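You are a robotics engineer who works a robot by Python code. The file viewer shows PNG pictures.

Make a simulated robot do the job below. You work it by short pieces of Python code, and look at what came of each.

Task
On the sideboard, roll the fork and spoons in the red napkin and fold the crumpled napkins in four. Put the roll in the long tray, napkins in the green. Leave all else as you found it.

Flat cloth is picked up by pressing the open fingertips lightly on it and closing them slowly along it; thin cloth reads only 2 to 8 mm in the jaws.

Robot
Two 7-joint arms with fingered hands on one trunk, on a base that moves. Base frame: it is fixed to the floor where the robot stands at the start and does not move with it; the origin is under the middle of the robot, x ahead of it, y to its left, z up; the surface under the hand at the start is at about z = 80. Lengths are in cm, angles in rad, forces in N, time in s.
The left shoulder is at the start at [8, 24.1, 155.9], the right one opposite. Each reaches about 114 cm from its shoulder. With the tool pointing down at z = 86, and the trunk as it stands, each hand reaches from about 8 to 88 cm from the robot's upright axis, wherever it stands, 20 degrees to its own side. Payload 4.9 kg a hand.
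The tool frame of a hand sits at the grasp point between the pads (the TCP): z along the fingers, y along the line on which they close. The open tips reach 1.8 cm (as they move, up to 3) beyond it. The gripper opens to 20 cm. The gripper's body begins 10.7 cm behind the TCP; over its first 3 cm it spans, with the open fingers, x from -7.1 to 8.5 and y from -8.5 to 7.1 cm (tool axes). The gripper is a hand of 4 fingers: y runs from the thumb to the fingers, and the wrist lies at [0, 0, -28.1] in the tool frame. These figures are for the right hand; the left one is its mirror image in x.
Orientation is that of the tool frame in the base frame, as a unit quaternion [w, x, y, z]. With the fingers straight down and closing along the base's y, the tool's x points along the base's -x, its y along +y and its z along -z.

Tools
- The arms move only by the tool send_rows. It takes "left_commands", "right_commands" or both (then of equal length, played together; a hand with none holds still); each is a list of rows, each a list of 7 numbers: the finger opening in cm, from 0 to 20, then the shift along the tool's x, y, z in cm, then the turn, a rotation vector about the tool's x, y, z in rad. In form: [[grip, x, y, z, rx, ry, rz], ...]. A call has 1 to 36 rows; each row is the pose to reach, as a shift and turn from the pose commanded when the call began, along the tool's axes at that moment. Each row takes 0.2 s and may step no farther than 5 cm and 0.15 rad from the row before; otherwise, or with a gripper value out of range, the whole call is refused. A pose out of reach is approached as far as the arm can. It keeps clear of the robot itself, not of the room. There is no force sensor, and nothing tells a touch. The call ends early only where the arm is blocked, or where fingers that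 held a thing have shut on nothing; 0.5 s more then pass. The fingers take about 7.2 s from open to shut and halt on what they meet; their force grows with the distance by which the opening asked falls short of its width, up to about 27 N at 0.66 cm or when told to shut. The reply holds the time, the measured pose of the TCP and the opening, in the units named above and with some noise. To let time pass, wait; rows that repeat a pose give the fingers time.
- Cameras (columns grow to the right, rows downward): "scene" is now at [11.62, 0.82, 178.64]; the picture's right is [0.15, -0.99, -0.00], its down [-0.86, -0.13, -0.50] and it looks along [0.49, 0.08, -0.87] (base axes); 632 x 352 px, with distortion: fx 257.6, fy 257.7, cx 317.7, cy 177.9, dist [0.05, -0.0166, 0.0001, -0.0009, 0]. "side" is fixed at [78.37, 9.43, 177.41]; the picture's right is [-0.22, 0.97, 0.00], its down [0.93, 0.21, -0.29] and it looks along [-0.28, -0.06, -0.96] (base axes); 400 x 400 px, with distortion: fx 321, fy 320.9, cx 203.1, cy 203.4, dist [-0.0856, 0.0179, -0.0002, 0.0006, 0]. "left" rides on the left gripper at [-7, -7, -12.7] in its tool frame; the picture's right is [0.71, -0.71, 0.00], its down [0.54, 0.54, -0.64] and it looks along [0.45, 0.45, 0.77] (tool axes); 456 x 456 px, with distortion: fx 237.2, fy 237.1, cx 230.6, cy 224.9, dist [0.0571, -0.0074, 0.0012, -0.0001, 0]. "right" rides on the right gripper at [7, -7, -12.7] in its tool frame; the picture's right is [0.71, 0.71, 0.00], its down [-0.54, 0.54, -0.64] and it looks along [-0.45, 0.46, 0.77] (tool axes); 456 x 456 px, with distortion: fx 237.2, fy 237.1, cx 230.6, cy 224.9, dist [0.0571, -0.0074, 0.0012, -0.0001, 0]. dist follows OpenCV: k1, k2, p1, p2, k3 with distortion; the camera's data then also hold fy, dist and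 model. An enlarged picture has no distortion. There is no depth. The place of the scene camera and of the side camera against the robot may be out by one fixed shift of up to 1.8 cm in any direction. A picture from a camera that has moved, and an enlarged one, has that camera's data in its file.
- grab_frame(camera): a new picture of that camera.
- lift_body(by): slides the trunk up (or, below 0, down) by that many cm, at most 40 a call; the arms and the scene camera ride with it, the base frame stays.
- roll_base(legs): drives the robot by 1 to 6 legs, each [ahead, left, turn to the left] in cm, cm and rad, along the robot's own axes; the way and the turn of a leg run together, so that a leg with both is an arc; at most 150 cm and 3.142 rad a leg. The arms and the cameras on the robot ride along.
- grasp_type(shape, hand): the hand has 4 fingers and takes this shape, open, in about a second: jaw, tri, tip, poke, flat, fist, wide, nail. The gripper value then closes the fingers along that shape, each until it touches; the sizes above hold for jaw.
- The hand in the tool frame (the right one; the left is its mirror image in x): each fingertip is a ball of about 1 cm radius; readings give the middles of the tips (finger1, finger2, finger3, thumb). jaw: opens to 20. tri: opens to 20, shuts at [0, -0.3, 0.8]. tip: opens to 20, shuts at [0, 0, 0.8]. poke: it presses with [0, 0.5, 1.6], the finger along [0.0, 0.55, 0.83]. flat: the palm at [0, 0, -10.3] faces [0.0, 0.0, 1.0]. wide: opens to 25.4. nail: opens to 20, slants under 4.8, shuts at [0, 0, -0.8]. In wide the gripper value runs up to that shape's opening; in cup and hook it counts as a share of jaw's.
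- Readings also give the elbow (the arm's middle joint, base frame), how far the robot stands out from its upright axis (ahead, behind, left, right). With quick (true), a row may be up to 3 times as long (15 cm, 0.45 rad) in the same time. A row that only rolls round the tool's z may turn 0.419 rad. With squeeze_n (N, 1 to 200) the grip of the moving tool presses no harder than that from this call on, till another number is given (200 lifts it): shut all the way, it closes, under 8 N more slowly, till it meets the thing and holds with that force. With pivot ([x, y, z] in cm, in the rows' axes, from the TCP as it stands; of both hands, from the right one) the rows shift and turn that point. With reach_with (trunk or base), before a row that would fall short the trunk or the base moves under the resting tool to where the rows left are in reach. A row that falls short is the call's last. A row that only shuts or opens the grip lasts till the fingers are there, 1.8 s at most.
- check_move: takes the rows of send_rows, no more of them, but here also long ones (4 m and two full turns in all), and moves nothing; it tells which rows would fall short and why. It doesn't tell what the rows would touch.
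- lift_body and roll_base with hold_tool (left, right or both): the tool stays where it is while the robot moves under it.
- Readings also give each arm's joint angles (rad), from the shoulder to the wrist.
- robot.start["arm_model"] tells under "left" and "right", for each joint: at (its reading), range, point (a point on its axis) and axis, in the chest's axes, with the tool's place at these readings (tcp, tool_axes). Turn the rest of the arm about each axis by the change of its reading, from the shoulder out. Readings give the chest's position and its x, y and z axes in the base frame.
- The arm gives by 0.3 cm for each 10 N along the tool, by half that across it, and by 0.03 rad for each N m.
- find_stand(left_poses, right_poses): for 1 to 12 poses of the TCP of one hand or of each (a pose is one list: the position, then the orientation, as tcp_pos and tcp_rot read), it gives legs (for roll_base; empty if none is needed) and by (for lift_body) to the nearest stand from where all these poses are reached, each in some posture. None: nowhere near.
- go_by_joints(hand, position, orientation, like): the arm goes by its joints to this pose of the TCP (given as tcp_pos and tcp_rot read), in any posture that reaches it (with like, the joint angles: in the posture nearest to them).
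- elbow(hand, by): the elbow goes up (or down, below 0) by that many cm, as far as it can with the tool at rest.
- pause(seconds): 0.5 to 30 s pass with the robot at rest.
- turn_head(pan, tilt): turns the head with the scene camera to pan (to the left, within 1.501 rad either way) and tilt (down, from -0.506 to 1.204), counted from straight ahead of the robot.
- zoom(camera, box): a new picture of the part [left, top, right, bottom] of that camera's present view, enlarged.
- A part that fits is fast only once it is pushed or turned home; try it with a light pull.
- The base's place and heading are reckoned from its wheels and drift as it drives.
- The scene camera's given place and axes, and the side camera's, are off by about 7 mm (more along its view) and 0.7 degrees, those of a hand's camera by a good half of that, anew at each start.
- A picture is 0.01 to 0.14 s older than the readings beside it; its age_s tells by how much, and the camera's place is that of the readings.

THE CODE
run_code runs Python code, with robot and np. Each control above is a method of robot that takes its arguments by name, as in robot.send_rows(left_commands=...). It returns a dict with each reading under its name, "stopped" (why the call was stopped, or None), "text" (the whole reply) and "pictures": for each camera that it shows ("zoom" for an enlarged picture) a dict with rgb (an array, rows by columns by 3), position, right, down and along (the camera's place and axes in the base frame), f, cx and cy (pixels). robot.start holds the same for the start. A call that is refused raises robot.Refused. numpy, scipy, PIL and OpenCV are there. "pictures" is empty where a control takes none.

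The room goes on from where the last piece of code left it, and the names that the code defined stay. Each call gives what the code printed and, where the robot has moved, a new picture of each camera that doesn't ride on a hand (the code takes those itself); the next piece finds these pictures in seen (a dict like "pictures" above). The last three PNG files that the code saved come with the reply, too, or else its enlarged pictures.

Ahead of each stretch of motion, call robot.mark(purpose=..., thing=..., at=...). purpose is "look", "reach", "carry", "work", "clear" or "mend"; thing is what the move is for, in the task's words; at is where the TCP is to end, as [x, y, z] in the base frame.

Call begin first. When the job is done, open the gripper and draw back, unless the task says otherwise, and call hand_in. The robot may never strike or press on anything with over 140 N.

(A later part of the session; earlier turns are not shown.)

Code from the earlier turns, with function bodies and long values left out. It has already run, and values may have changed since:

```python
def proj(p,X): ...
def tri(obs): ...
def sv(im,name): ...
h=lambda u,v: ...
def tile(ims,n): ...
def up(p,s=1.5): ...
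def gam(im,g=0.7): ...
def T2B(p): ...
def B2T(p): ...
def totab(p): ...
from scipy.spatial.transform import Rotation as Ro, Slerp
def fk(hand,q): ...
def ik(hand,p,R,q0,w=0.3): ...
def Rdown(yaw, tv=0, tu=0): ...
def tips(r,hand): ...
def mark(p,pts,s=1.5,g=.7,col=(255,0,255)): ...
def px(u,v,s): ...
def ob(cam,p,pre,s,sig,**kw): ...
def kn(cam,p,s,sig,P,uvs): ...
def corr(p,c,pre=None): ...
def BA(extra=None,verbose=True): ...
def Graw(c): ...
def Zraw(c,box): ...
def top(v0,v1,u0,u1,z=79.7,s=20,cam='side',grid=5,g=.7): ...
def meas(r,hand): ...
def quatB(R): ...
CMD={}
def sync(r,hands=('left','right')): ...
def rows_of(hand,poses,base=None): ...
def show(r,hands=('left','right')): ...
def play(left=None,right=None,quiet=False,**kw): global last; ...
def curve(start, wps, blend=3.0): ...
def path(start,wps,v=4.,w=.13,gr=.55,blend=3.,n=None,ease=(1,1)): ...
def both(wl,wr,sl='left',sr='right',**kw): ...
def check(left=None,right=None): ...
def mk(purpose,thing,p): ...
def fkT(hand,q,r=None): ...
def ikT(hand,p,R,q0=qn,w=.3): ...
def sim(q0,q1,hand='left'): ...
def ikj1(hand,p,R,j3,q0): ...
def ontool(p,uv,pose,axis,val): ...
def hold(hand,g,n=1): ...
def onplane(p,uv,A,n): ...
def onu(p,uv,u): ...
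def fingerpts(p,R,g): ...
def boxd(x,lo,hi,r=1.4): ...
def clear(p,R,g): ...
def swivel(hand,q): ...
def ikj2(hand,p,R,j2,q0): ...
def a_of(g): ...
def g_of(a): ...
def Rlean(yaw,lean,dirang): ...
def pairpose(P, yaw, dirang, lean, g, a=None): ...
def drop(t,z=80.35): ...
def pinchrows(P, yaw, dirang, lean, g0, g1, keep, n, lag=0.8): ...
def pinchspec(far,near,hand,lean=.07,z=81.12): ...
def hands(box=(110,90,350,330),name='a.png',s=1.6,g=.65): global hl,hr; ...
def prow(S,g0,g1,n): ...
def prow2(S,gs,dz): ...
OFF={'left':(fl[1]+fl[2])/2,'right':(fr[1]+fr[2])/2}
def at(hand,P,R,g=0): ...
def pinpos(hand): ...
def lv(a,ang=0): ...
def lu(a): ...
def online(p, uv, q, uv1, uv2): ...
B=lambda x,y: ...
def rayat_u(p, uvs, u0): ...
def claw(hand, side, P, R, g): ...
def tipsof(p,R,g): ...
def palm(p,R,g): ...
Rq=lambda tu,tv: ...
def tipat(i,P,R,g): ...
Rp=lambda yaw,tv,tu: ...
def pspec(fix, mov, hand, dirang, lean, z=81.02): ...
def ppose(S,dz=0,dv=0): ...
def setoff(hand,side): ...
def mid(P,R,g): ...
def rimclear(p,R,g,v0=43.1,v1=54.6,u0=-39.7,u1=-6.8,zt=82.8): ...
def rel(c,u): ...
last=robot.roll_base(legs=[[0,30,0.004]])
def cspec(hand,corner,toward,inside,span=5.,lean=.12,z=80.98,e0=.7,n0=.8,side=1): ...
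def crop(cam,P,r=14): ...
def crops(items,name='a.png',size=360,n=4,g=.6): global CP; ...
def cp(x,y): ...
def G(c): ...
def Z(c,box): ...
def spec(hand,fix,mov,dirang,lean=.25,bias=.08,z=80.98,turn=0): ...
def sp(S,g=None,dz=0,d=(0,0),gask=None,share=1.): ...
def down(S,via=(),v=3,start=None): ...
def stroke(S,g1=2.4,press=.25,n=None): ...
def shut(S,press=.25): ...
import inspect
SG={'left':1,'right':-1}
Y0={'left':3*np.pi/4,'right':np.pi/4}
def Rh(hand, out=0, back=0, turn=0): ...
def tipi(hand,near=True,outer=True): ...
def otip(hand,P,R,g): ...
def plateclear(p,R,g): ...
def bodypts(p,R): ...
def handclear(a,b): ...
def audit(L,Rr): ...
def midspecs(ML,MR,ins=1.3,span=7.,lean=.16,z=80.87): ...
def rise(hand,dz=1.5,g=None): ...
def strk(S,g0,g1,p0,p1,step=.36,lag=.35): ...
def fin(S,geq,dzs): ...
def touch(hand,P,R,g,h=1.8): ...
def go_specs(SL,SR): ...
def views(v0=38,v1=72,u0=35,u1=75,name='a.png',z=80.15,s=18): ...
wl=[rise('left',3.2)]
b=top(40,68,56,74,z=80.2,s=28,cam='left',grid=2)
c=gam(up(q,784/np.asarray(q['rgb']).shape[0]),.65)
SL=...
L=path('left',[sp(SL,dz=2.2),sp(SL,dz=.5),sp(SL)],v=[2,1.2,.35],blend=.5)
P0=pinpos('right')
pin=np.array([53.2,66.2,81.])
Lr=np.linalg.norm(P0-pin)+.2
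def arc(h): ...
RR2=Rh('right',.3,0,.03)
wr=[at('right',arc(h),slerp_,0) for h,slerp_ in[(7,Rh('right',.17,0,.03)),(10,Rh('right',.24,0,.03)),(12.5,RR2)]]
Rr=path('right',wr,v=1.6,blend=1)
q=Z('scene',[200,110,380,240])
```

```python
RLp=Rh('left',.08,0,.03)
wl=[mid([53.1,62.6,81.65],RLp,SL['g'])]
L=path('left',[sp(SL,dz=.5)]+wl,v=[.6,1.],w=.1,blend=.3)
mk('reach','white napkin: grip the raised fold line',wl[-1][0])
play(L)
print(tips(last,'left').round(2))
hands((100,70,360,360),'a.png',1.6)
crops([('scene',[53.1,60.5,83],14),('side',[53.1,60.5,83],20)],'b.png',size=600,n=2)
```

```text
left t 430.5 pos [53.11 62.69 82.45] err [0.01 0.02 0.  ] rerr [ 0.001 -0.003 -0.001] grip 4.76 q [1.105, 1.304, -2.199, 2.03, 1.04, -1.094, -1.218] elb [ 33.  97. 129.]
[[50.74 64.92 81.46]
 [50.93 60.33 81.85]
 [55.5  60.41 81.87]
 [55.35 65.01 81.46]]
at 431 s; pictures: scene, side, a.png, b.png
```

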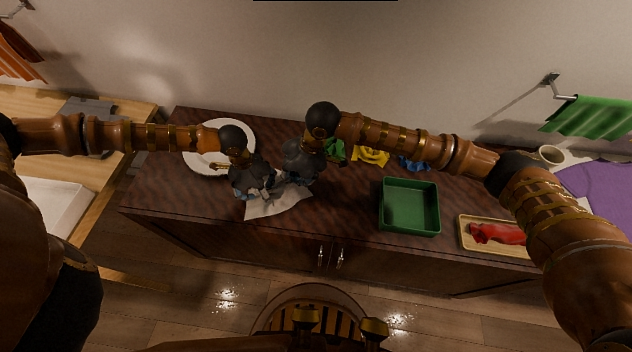

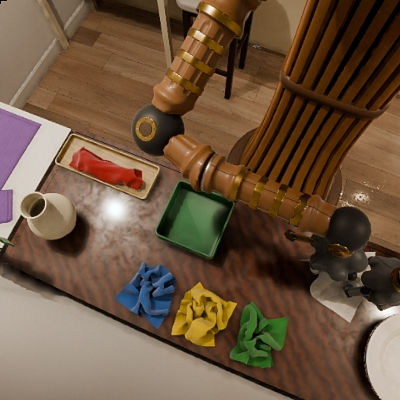

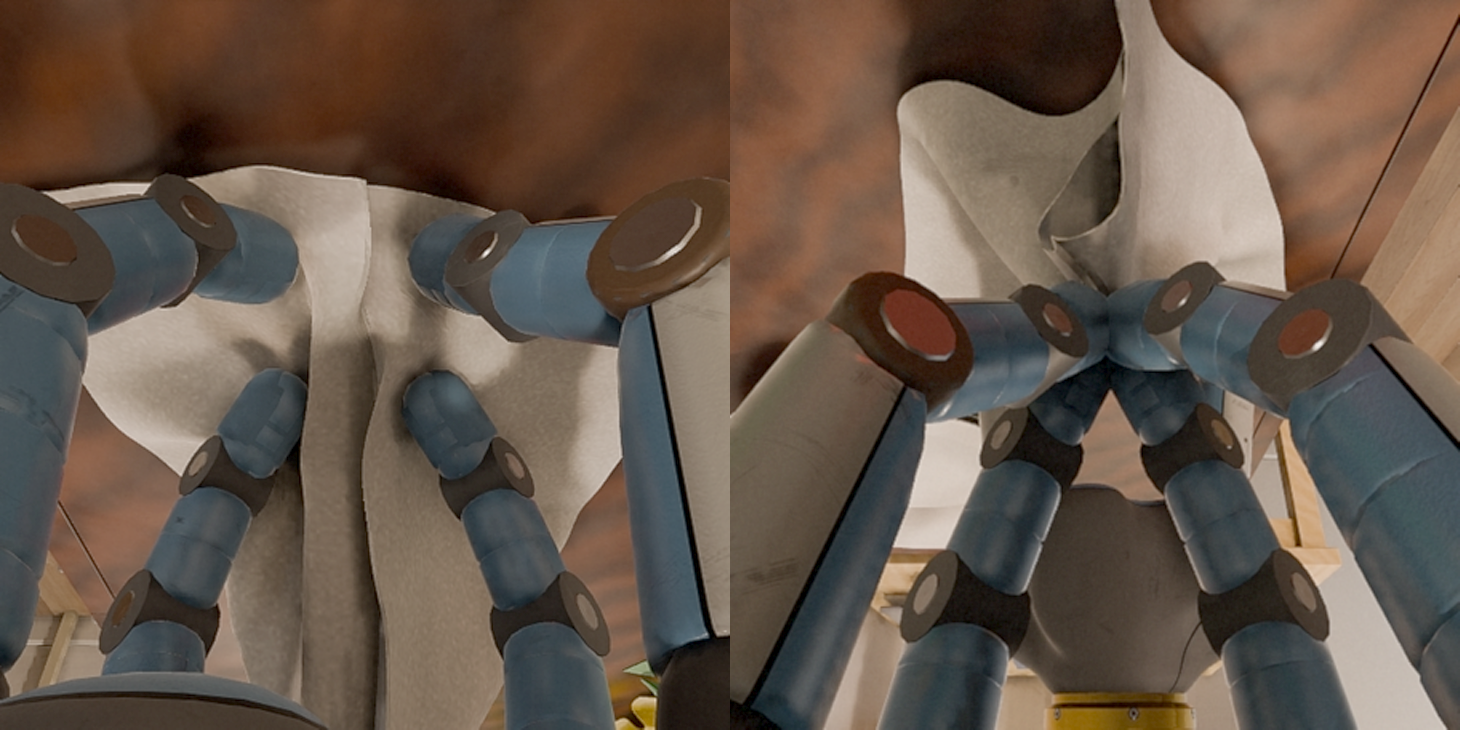

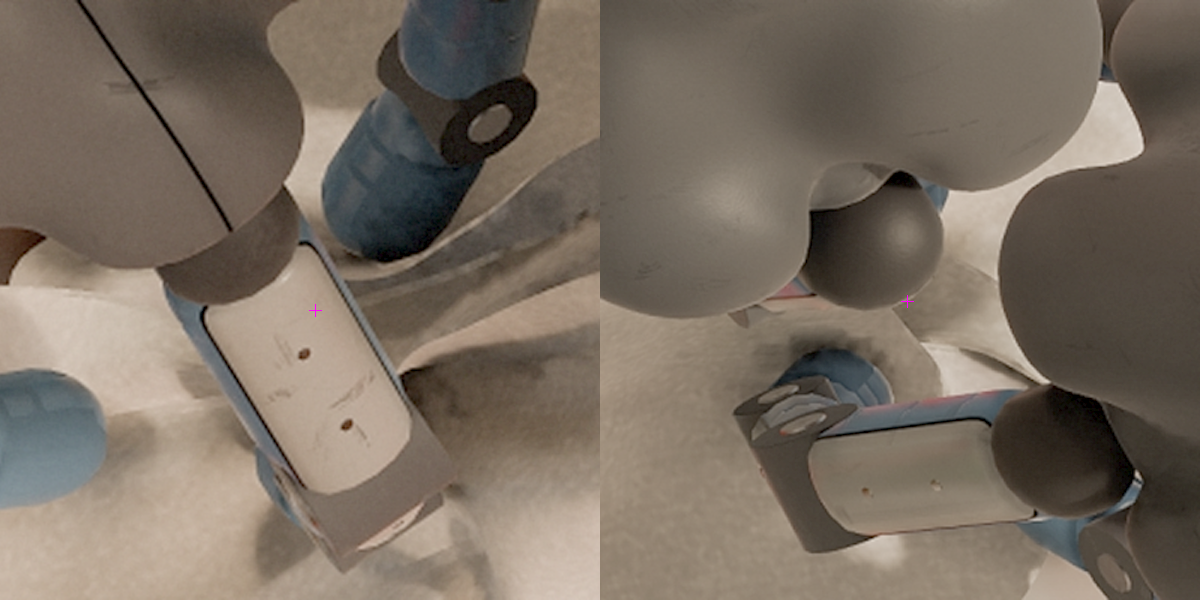

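```python
g0=SL['g'];gs=[4.2,3.7,3.2,2.7,2.2,1.7,1.2,.7,0,0]
L=[mid([53.1,62.6-(a_of(g0)-a_of(max(g,1.)))*.9,z],Rh('left',.03,0,.03),g) for g,z in zip(gs,[81.5,81.35,81.25,81.2,81.15,81.1,81.1,81.1,81.1,81.1])]
play(L,squeeze_n=8)
print(tips(last,'left').round(2),last['left_fingertips'])
hands((130,100,330,340),'a.png',1.6)
```

```text
left t 433.1 pos [53.1  61.49 82.01] err [0.01 0.02 0.11] rerr [ 0.004 -0.002 -0.   ] grip 1.29 q [1.051, 1.29, -2.199, 2.026, 1.004, -1.15, -1.15] elb [ 35.  95. 128.]
[[51.93 62.38 81.31]
 [52.02 60.67 81.44]
 [54.12 60.7  81.48]
 [53.89 62.33 81.4 ]] [[-1.48, 0.15, 0.67], [-0.24, 1.33, 0.59], [1.27, -0.13, 0.55], [-0.02, -1.16, 0.59]]
at 433 s; pictures: scene, side, a.png
```

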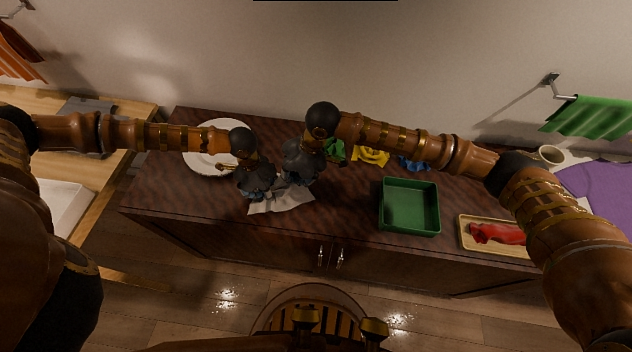

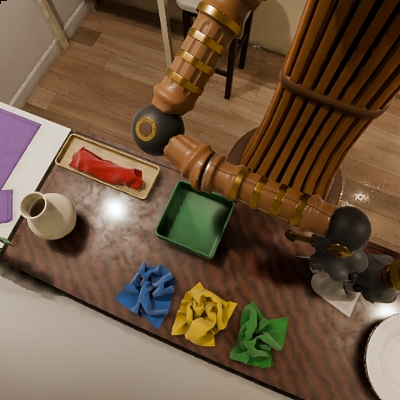

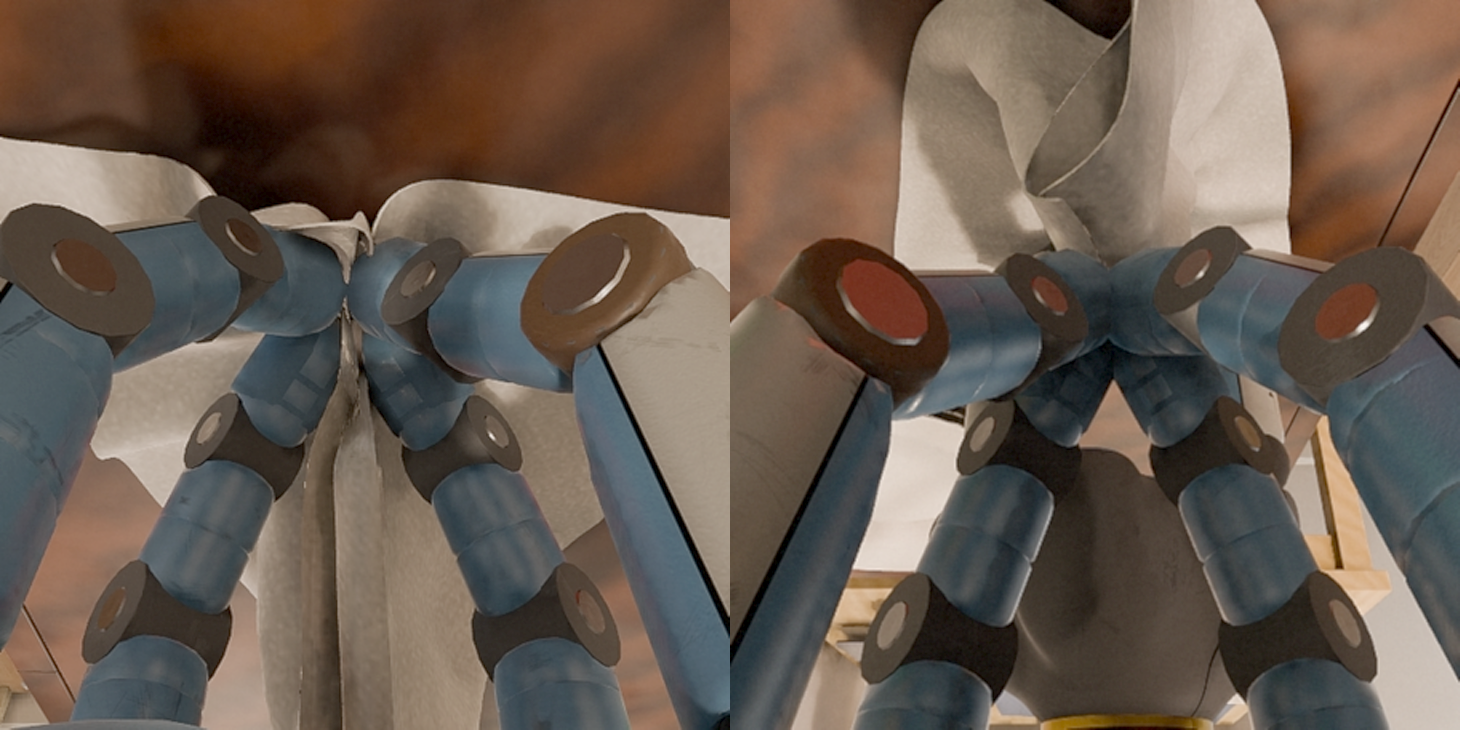

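```python
OFF['left']=np.array(last['left_fingertips']).mean(0);print(pinpos('left'),pinpos('right'))
D=16.6
RLh=Rh('left',.22,0);RRh=Rh('right',.25,0)
wl=[at('left',[53.5,62.5,88],Rh('left',.12,0)),at('left',[55,61,95.5],RLh)]
wr=[at('right',[54.2,47.3,94.5],RRh),at('right',[55,61-D,95.5],RRh)]
L,Rr=both(wl,wr,v=1.8,blend=2)
print([round(np.linalg.norm((a[0]+a[1]@OFF['left'])-(b[0]+b[1]@OFF['right'])),1) for a,b in zip(L,Rr)])
audit(L,Rr)
mk('work','white napkin: lift it so the halves hang together',wl[-1][0])
try: play(L,Rr)
except RuntimeError as e: print(e)
hands((40,20,420,400),'a.png',1.6)
q=Z('scene',[200,110,380,240]);sv(gam(up(q,1.5),.7),'b.png')
q=Z('side',[240,220,390,370]);sv(gam(up(q,1.5),.7),'c.png')
```

```text
[52.9817159  61.49154384 81.29842531] [53.94069262 49.74016402 93.5       ]
[np.float64(16.8), np.float64(16.5), np.float64(16.1), np.float64(16.2), np.float64(16.4), np.float64(16.5), np.float64(16.6), np.float64(16.6), np.float64(16.6), np.float64(16.6), np.float64(16.6)]
n 11 plate 8.4 hands 2.44 green tray L/R 35.73 21.79 lowest 80.48 92.39
left t 435.9 pos [55.12 61.04 96.11] err [ 0.   -0.04  0.01] rerr [ 0.    -0.003  0.001] grip 1.29 q [1.173, 1.452, -1.984, 2.166, 1.344, -1.112, -1.34] elb [ 32.  99. 136.]
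right t 435.9 pos [55.04 44.29 96.35] err [0.04 0.03 0.02] rerr [ 0.006 -0.001  0.002] grip 0.16 q [0.525, 1.04, -1.667, 2.009, 1.068, -1.456, -0.88] elb [ 47.  -4. 120.]
at 436 s; pictures: scene, side, a.png, b.png, c.png
```

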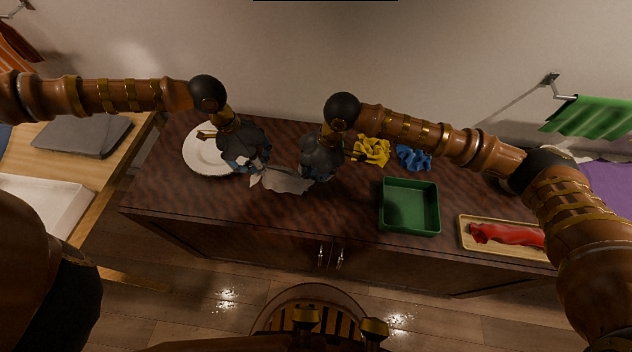

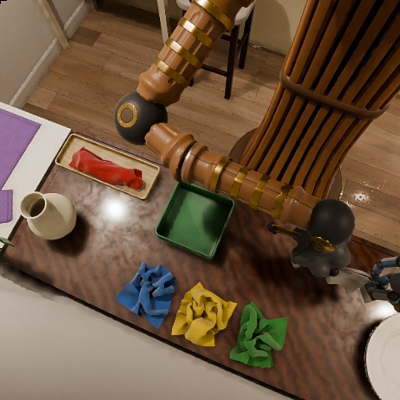

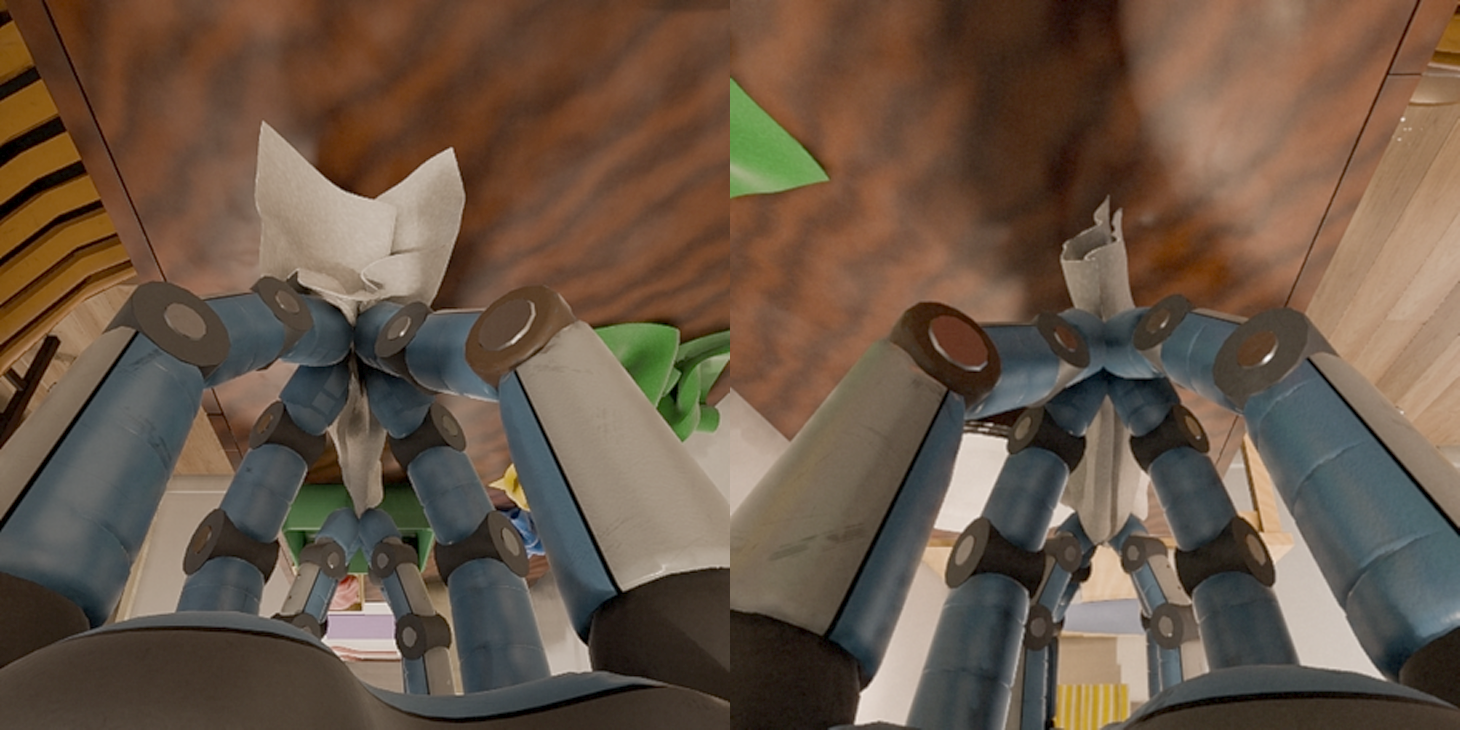

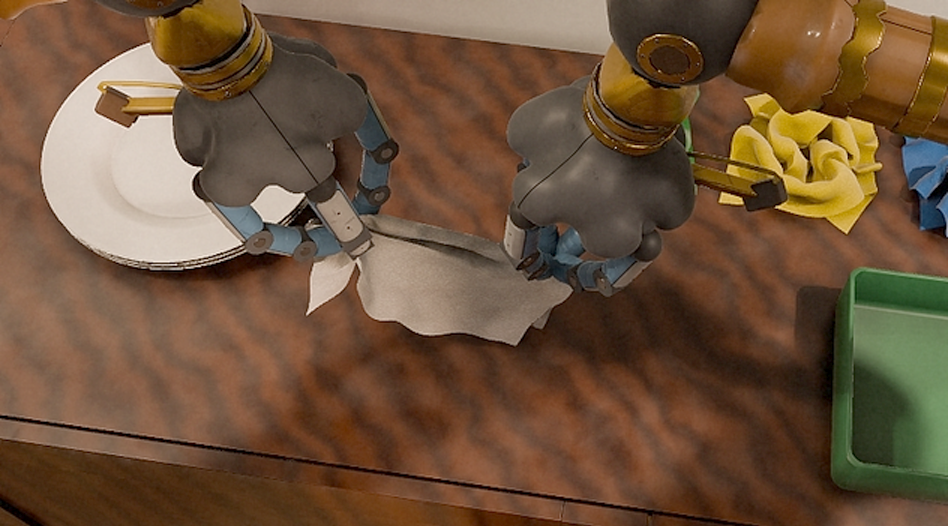

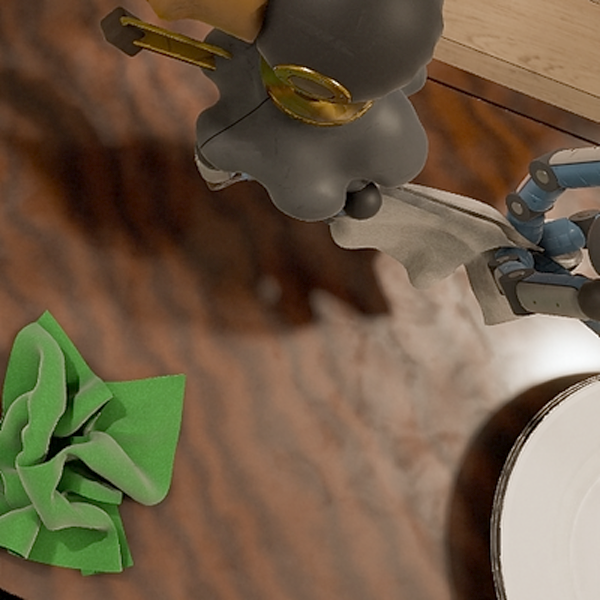

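```python
def Rlay(hand,out,fw): return lv(fw)@lu(SG[hand]*out)@Rdown(Y0[hand])
uc=50.;D=16.9
prof=[(46.5,93.5,0),(48.5,89.3,.12),(54,84.6,.33),(60.5,82.4,.42)]
wl=[at('left',[v,uc+D/2+(1.5 if i==0 else 0),z],Rlay('left',.2,f)) for i,(v,z,f) in enumerate(prof)]
wr=[at('right',[v,uc-D/2+(1.5 if i==0 else 0),z],Rlay('right',.2,f)) for i,(v,z,f) in enumerate(prof)]
L,Rr=both(wl,wr,v=[2.,1.6,1.8,1.8],blend=2)
audit(L,Rr);check(L,Rr)
mk('work','white napkin: lay it down folded in two',wl[-1][0])
try: play(L,Rr)
except RuntimeError as e: print(e)
hands((40,20,420,400),'b.png',1.6)
views(40,70,30,70)
```

```text
n 17 plate 6.21 hands 7.37 green tray L/R 33.71 14.72 lowest 80.77 81.03
every row is in reach
left fingertips at the last pose, as now bent (base frame): [[68.6, 48.3, 82.7], [68.6, 46.8, 82.9], [70.4, 46.4, 82.1], [70.3, 48.0, 81.9]]
right fingertips at the last pose, as now bent (base frame): [[65.9, 30.1, 82.7], [65.9, 31.6, 82.8], [67.4, 31.3, 82.1], [67.2, 29.9, 82.1]]
left t 440.3 pos [60.82 58.47 82.9 ] err [-0.03 -0.05  0.  ] rerr [ 0.002 -0.001  0.001] grip 1.29 q [0.801, 1.241, -1.995, 1.468, 1.703, -1.314, -1.667] elb [ 43.  88. 127.]
right t 440.3 pos [60.83 41.48 83.2 ] err [-0.01  0.03  0.04] rerr [-0.002 -0.002 -0.001] grip 0.16 q [0.361, 0.963, -1.592, 1.326, 1.438, -1.466, -1.347] elb [ 48.   3. 117.]
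at 440 s; pictures: scene, side, b.png, a.png
```

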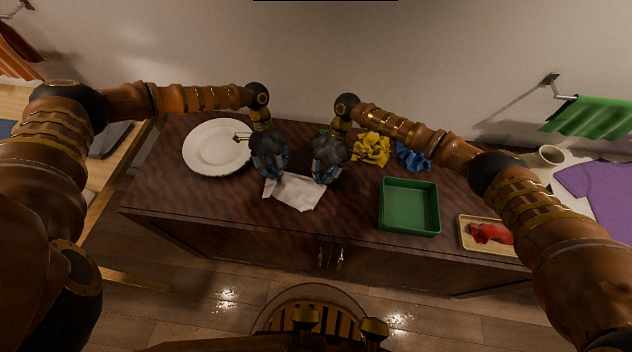

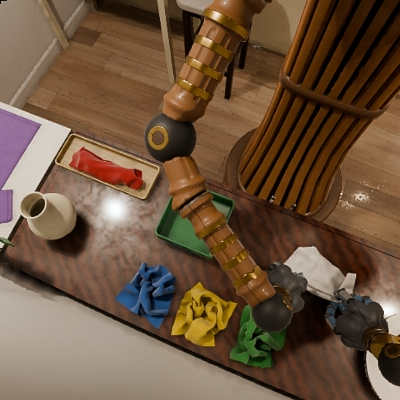

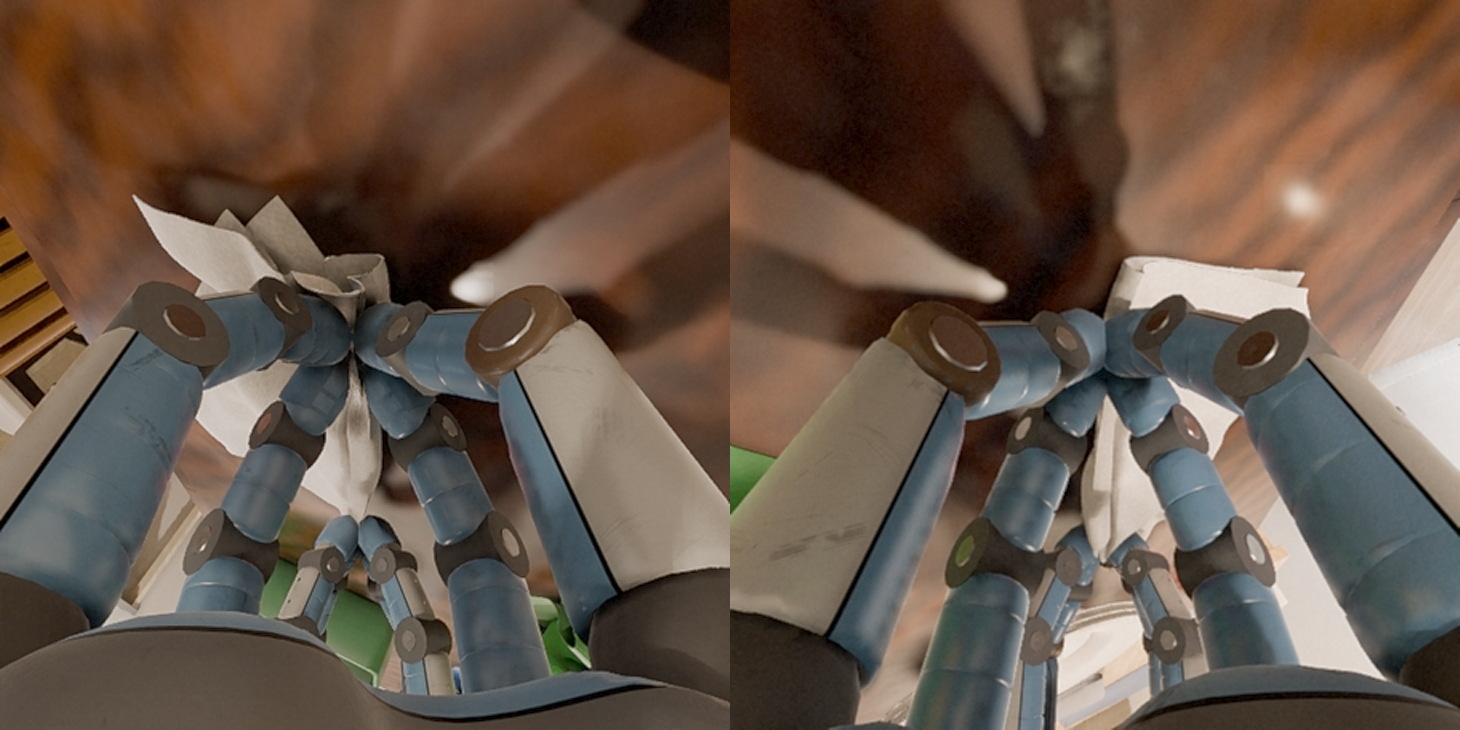

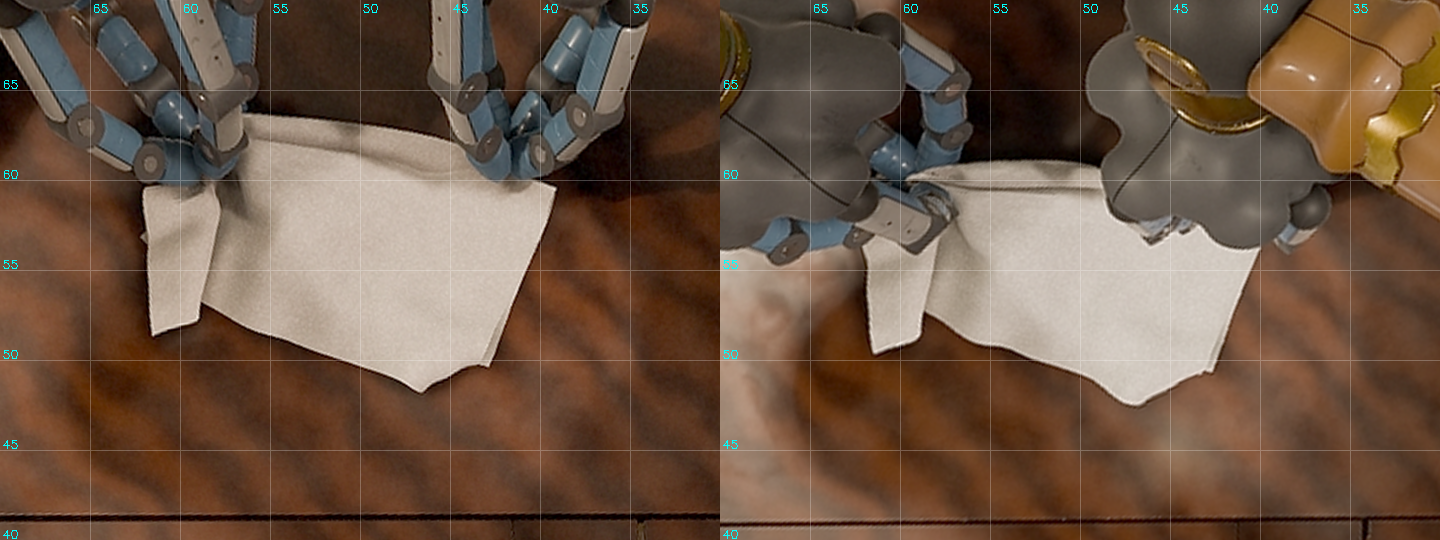

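```python
crops([('scene',[54,44,80.5],14),('side',[54,44,80.5],24),('right',[54,43,80.5],75),('scene',[55,60,80.5],14),('side',[55,60,80.5],24),('left',[55,60,80.5],75)],'a.png',size=520,n=3)
```

```text
at 440 s; pictures: a.png
```

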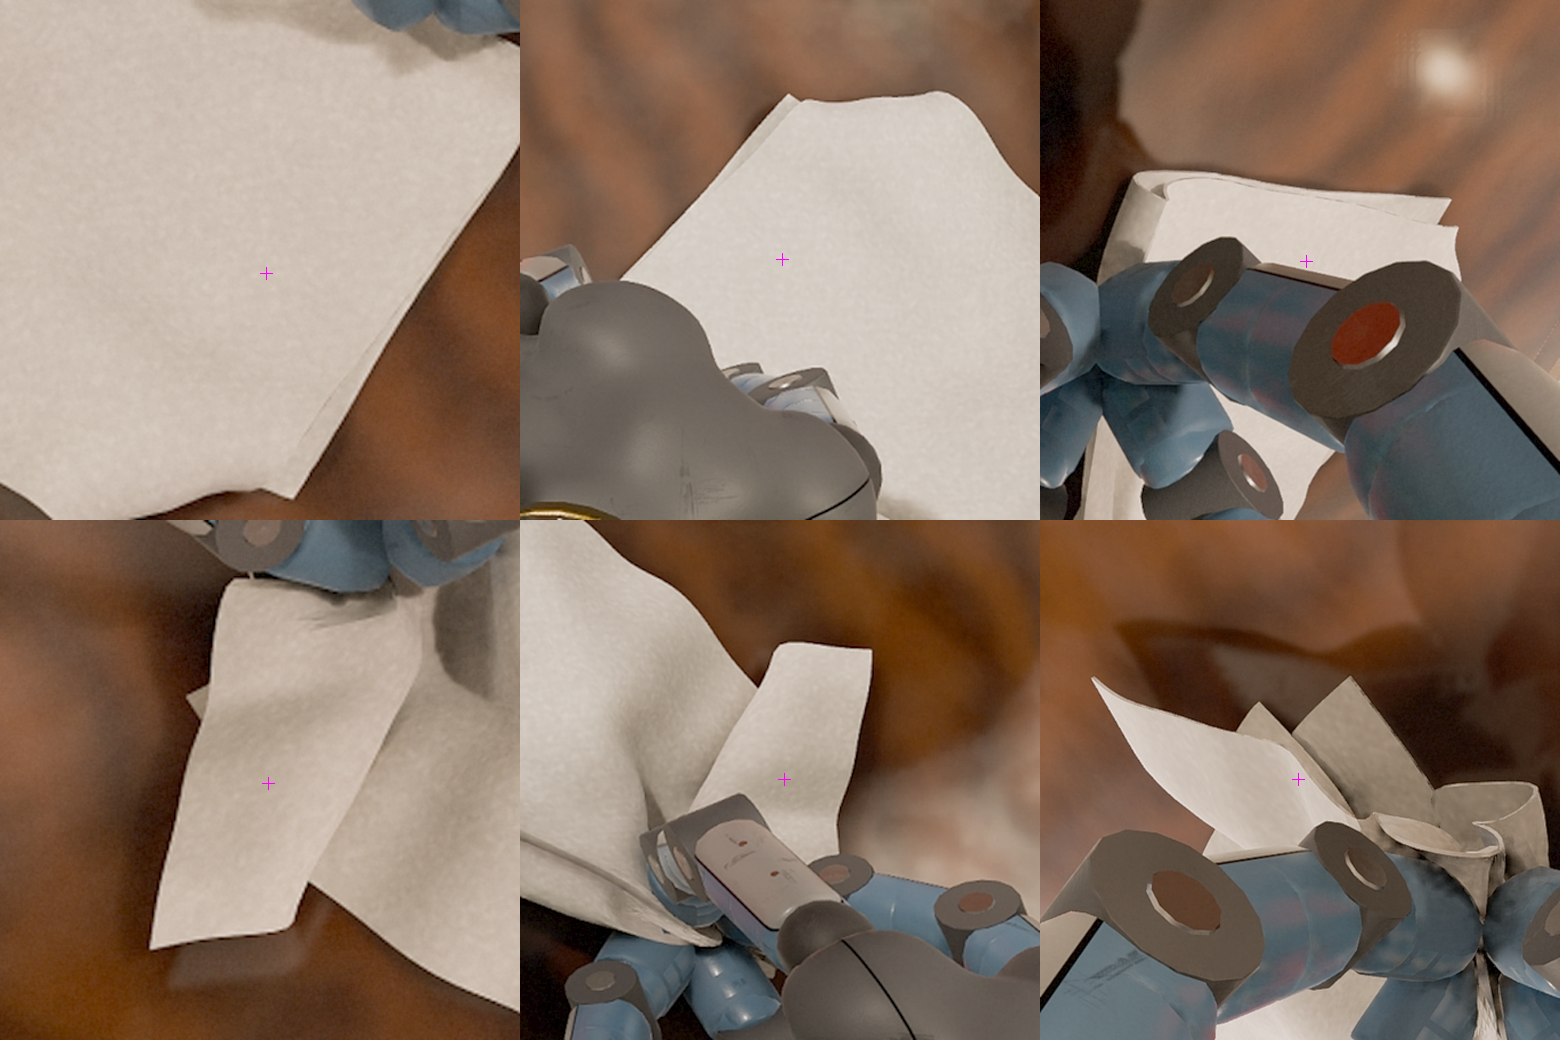

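```python
def letgo(hand,d1=(.8,0,0),d2=(3,0,2.5),g=3.2):
    p,R,g0=CMD[hand];d1=np.array(d1,float);d2=np.array(d2,float)
    rows=[(p+d1*f,R,g) for f in(.1,.3,.5,.7,.85,1.)]
    return rows+path((p+d1,R,g),[(p+d2,R,g)],v=1.2)
L=letgo('left',(.8,.5,0),(3,1.5,3.0));Rr=letgo('right',(.8,-.5,0),(2,-2,3.0))
audit(L,Rr)
mk('clear','white napkin: let go of the fold',L[-1][0])
play(L,Rr)
views(40,70,30,70)
crops([('scene',[56,60,80.5],14),('side',[56,60,80.5],24),('left',[56,60,80.5],75)],'b.png',size=520,n=3)
```

```text
n 12 plate 4.23 hands 6.29 green tray L/R 33.34 13.18 lowest 80.1 80.36
left t 443.7 pos [63.86 60.04 85.87] err [ 0.01  0.02 -0.03] rerr [ 0.002 -0.001  0.001] grip 3.35 q [0.789, 1.271, -1.941, 1.415, 1.738, -1.374, -1.712] elb [ 44.  87. 128.]
right t 443.7 pos [62.89 39.44 86.16] err [ 0.05 -0.01 -0.  ] rerr [-0.003 -0.002 -0.   ] grip 3.04 q [0.389, 1.007, -1.578, 1.34, 1.473, -1.503, -1.361] elb [ 48.   2. 119.]
at 444 s; pictures: scene, side, a.png, b.png
```

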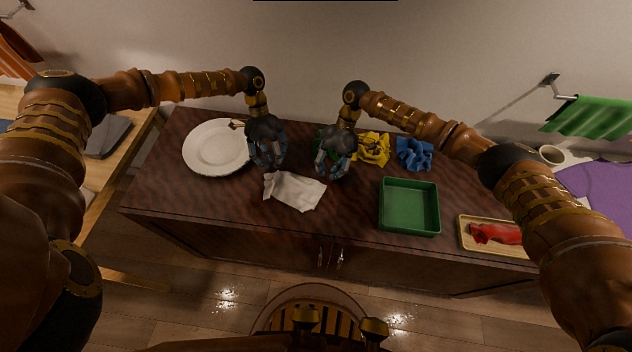

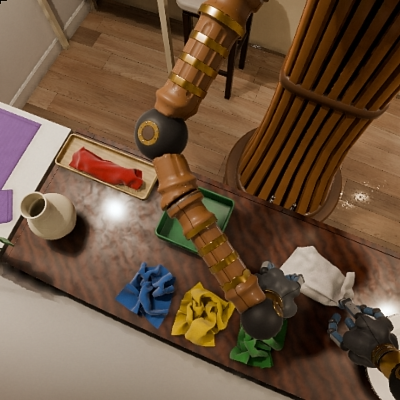

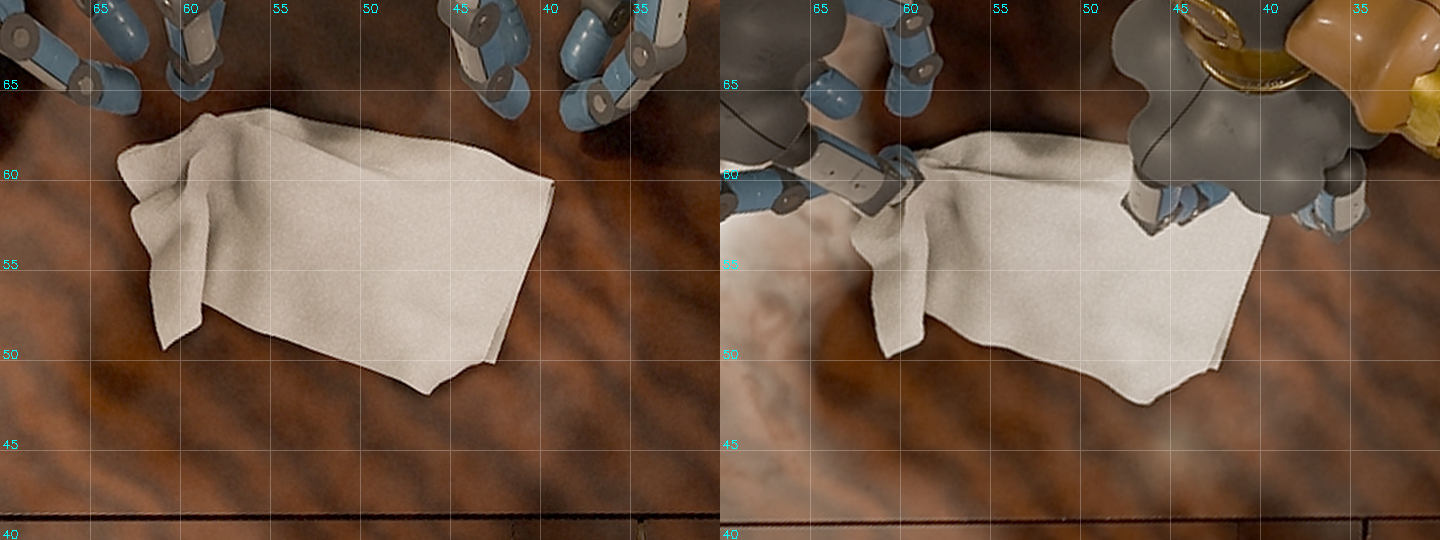

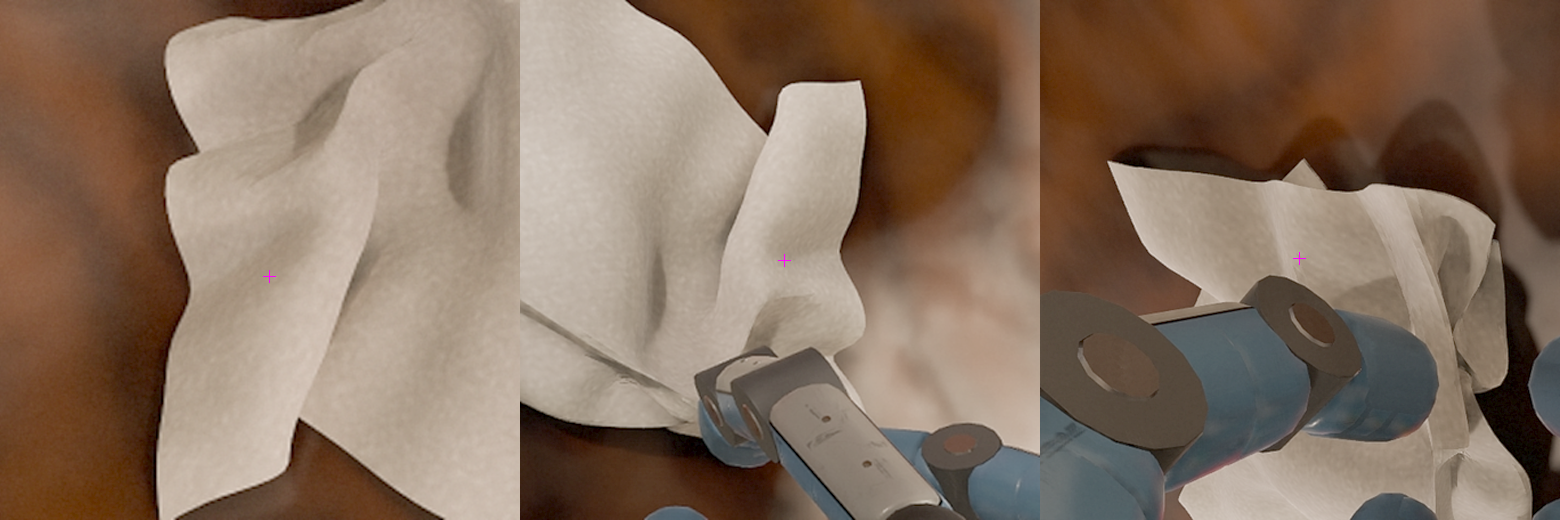

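```python
q=Z('scene',[250,205,390,290]);sv(gam(up(q,1.5),.6),'a.png')
a=top(30,48,25,65,z=80.05,s=24,cam='scene',g=.6);b=top(30,48,25,65,z=80.05,s=24,g=.6)
sv(np.vstack([a,b]),'b.png')
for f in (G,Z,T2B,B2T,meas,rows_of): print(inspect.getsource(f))
import re
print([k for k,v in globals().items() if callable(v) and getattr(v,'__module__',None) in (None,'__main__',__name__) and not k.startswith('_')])
```

```text
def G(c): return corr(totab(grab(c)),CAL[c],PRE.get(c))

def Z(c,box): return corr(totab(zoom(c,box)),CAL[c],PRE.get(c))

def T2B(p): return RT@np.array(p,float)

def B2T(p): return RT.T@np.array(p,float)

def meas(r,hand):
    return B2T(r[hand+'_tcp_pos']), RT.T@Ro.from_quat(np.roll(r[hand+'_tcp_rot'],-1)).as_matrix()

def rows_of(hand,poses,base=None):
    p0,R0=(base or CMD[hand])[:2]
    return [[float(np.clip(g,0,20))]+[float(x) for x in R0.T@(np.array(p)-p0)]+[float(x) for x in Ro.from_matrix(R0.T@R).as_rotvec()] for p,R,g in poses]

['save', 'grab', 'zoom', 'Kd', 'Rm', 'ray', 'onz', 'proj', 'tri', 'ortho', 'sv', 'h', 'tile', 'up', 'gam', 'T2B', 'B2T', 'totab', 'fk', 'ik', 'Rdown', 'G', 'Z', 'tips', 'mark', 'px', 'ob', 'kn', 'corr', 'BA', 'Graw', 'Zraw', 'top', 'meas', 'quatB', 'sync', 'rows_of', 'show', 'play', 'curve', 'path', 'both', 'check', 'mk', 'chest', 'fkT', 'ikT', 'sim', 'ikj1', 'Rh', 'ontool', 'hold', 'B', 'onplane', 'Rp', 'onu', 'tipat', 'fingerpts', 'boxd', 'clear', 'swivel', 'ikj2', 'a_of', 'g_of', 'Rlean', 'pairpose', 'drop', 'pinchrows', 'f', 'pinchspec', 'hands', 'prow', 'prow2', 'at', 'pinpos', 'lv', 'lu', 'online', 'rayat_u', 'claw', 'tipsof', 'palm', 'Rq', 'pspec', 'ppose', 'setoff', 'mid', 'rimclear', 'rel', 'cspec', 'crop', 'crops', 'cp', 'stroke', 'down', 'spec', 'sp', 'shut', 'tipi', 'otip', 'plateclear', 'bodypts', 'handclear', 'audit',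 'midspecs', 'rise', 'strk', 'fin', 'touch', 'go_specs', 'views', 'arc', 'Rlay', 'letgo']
at 444 s; pictures: a.png, b.png
```

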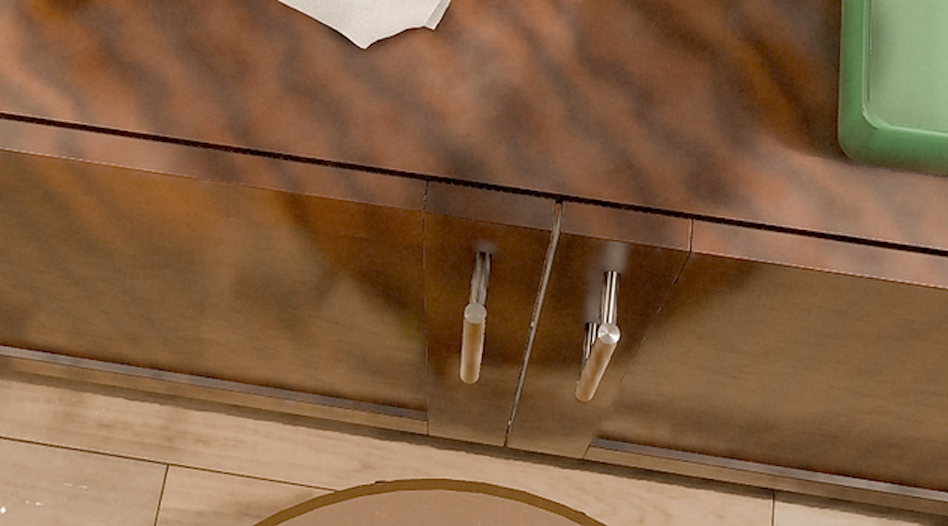

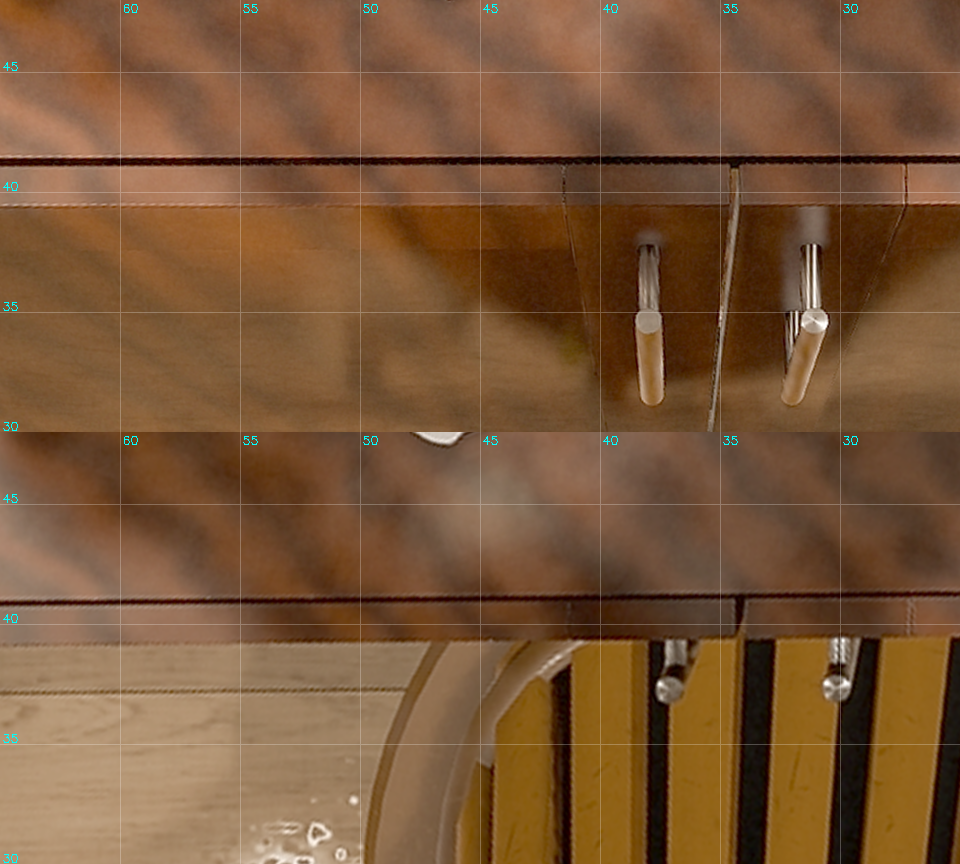

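```python
def Rz(a): return Ro.from_rotvec([0,0,a]).as_matrix()
def Redge(hand,th=.95,al=0.): return Rz(-SG[hand]*al)@lv(-th)@Rdown(Y0[hand])
def Rfold(hand,fw,al=0.):
    # the same splay, carried round the u axis from the edge pinch to a lean of fw toward the wall
    return lv(fw+.95)@Redge(hand,.95,al)
def P7(p,R,g=0): return [float(x) for x in T2B(p)]+[float(x) for x in quatB(R)]
lp=[P7(*mid([38.5,66,80.3],Redge('left',.95,.1),0)),P7(*mid([36.5,57,80.],Redge('left',.95,.4),0)),P7(*mid([61.5,66,82.3],Rfold('left',.55,.1),0)),P7(*mid([61.5,57,82.3],Rfold('left',.55,.4),0)),P7(*otip('left',[71.5,45.5,81],Rh('left',.5,.25),2))]
rp=[P7(*mid([36.5,44,80.],Redge('right',.95,.1),0)),P7(*mid([36.5,47,80.],Redge('right',.95,.4),0)),P7(*mid([61.5,44,82.3],Rfold('right',.55,.1),0)),P7(*mid([61.5,47,82.3],Rfold('right',.55,.4),0)),P7(*mid([36.5,52,80.],Redge('right',.95,.0),0)),P7(*mid([58,10.6,82.3],Rh('right',0,0),0))]
r=robot.find_stand(left_poses=lp,right_poses=rp);print(r['text'])
```

```text
legs: []
by: -10.0
at 444 s; pictures: scene, side
```

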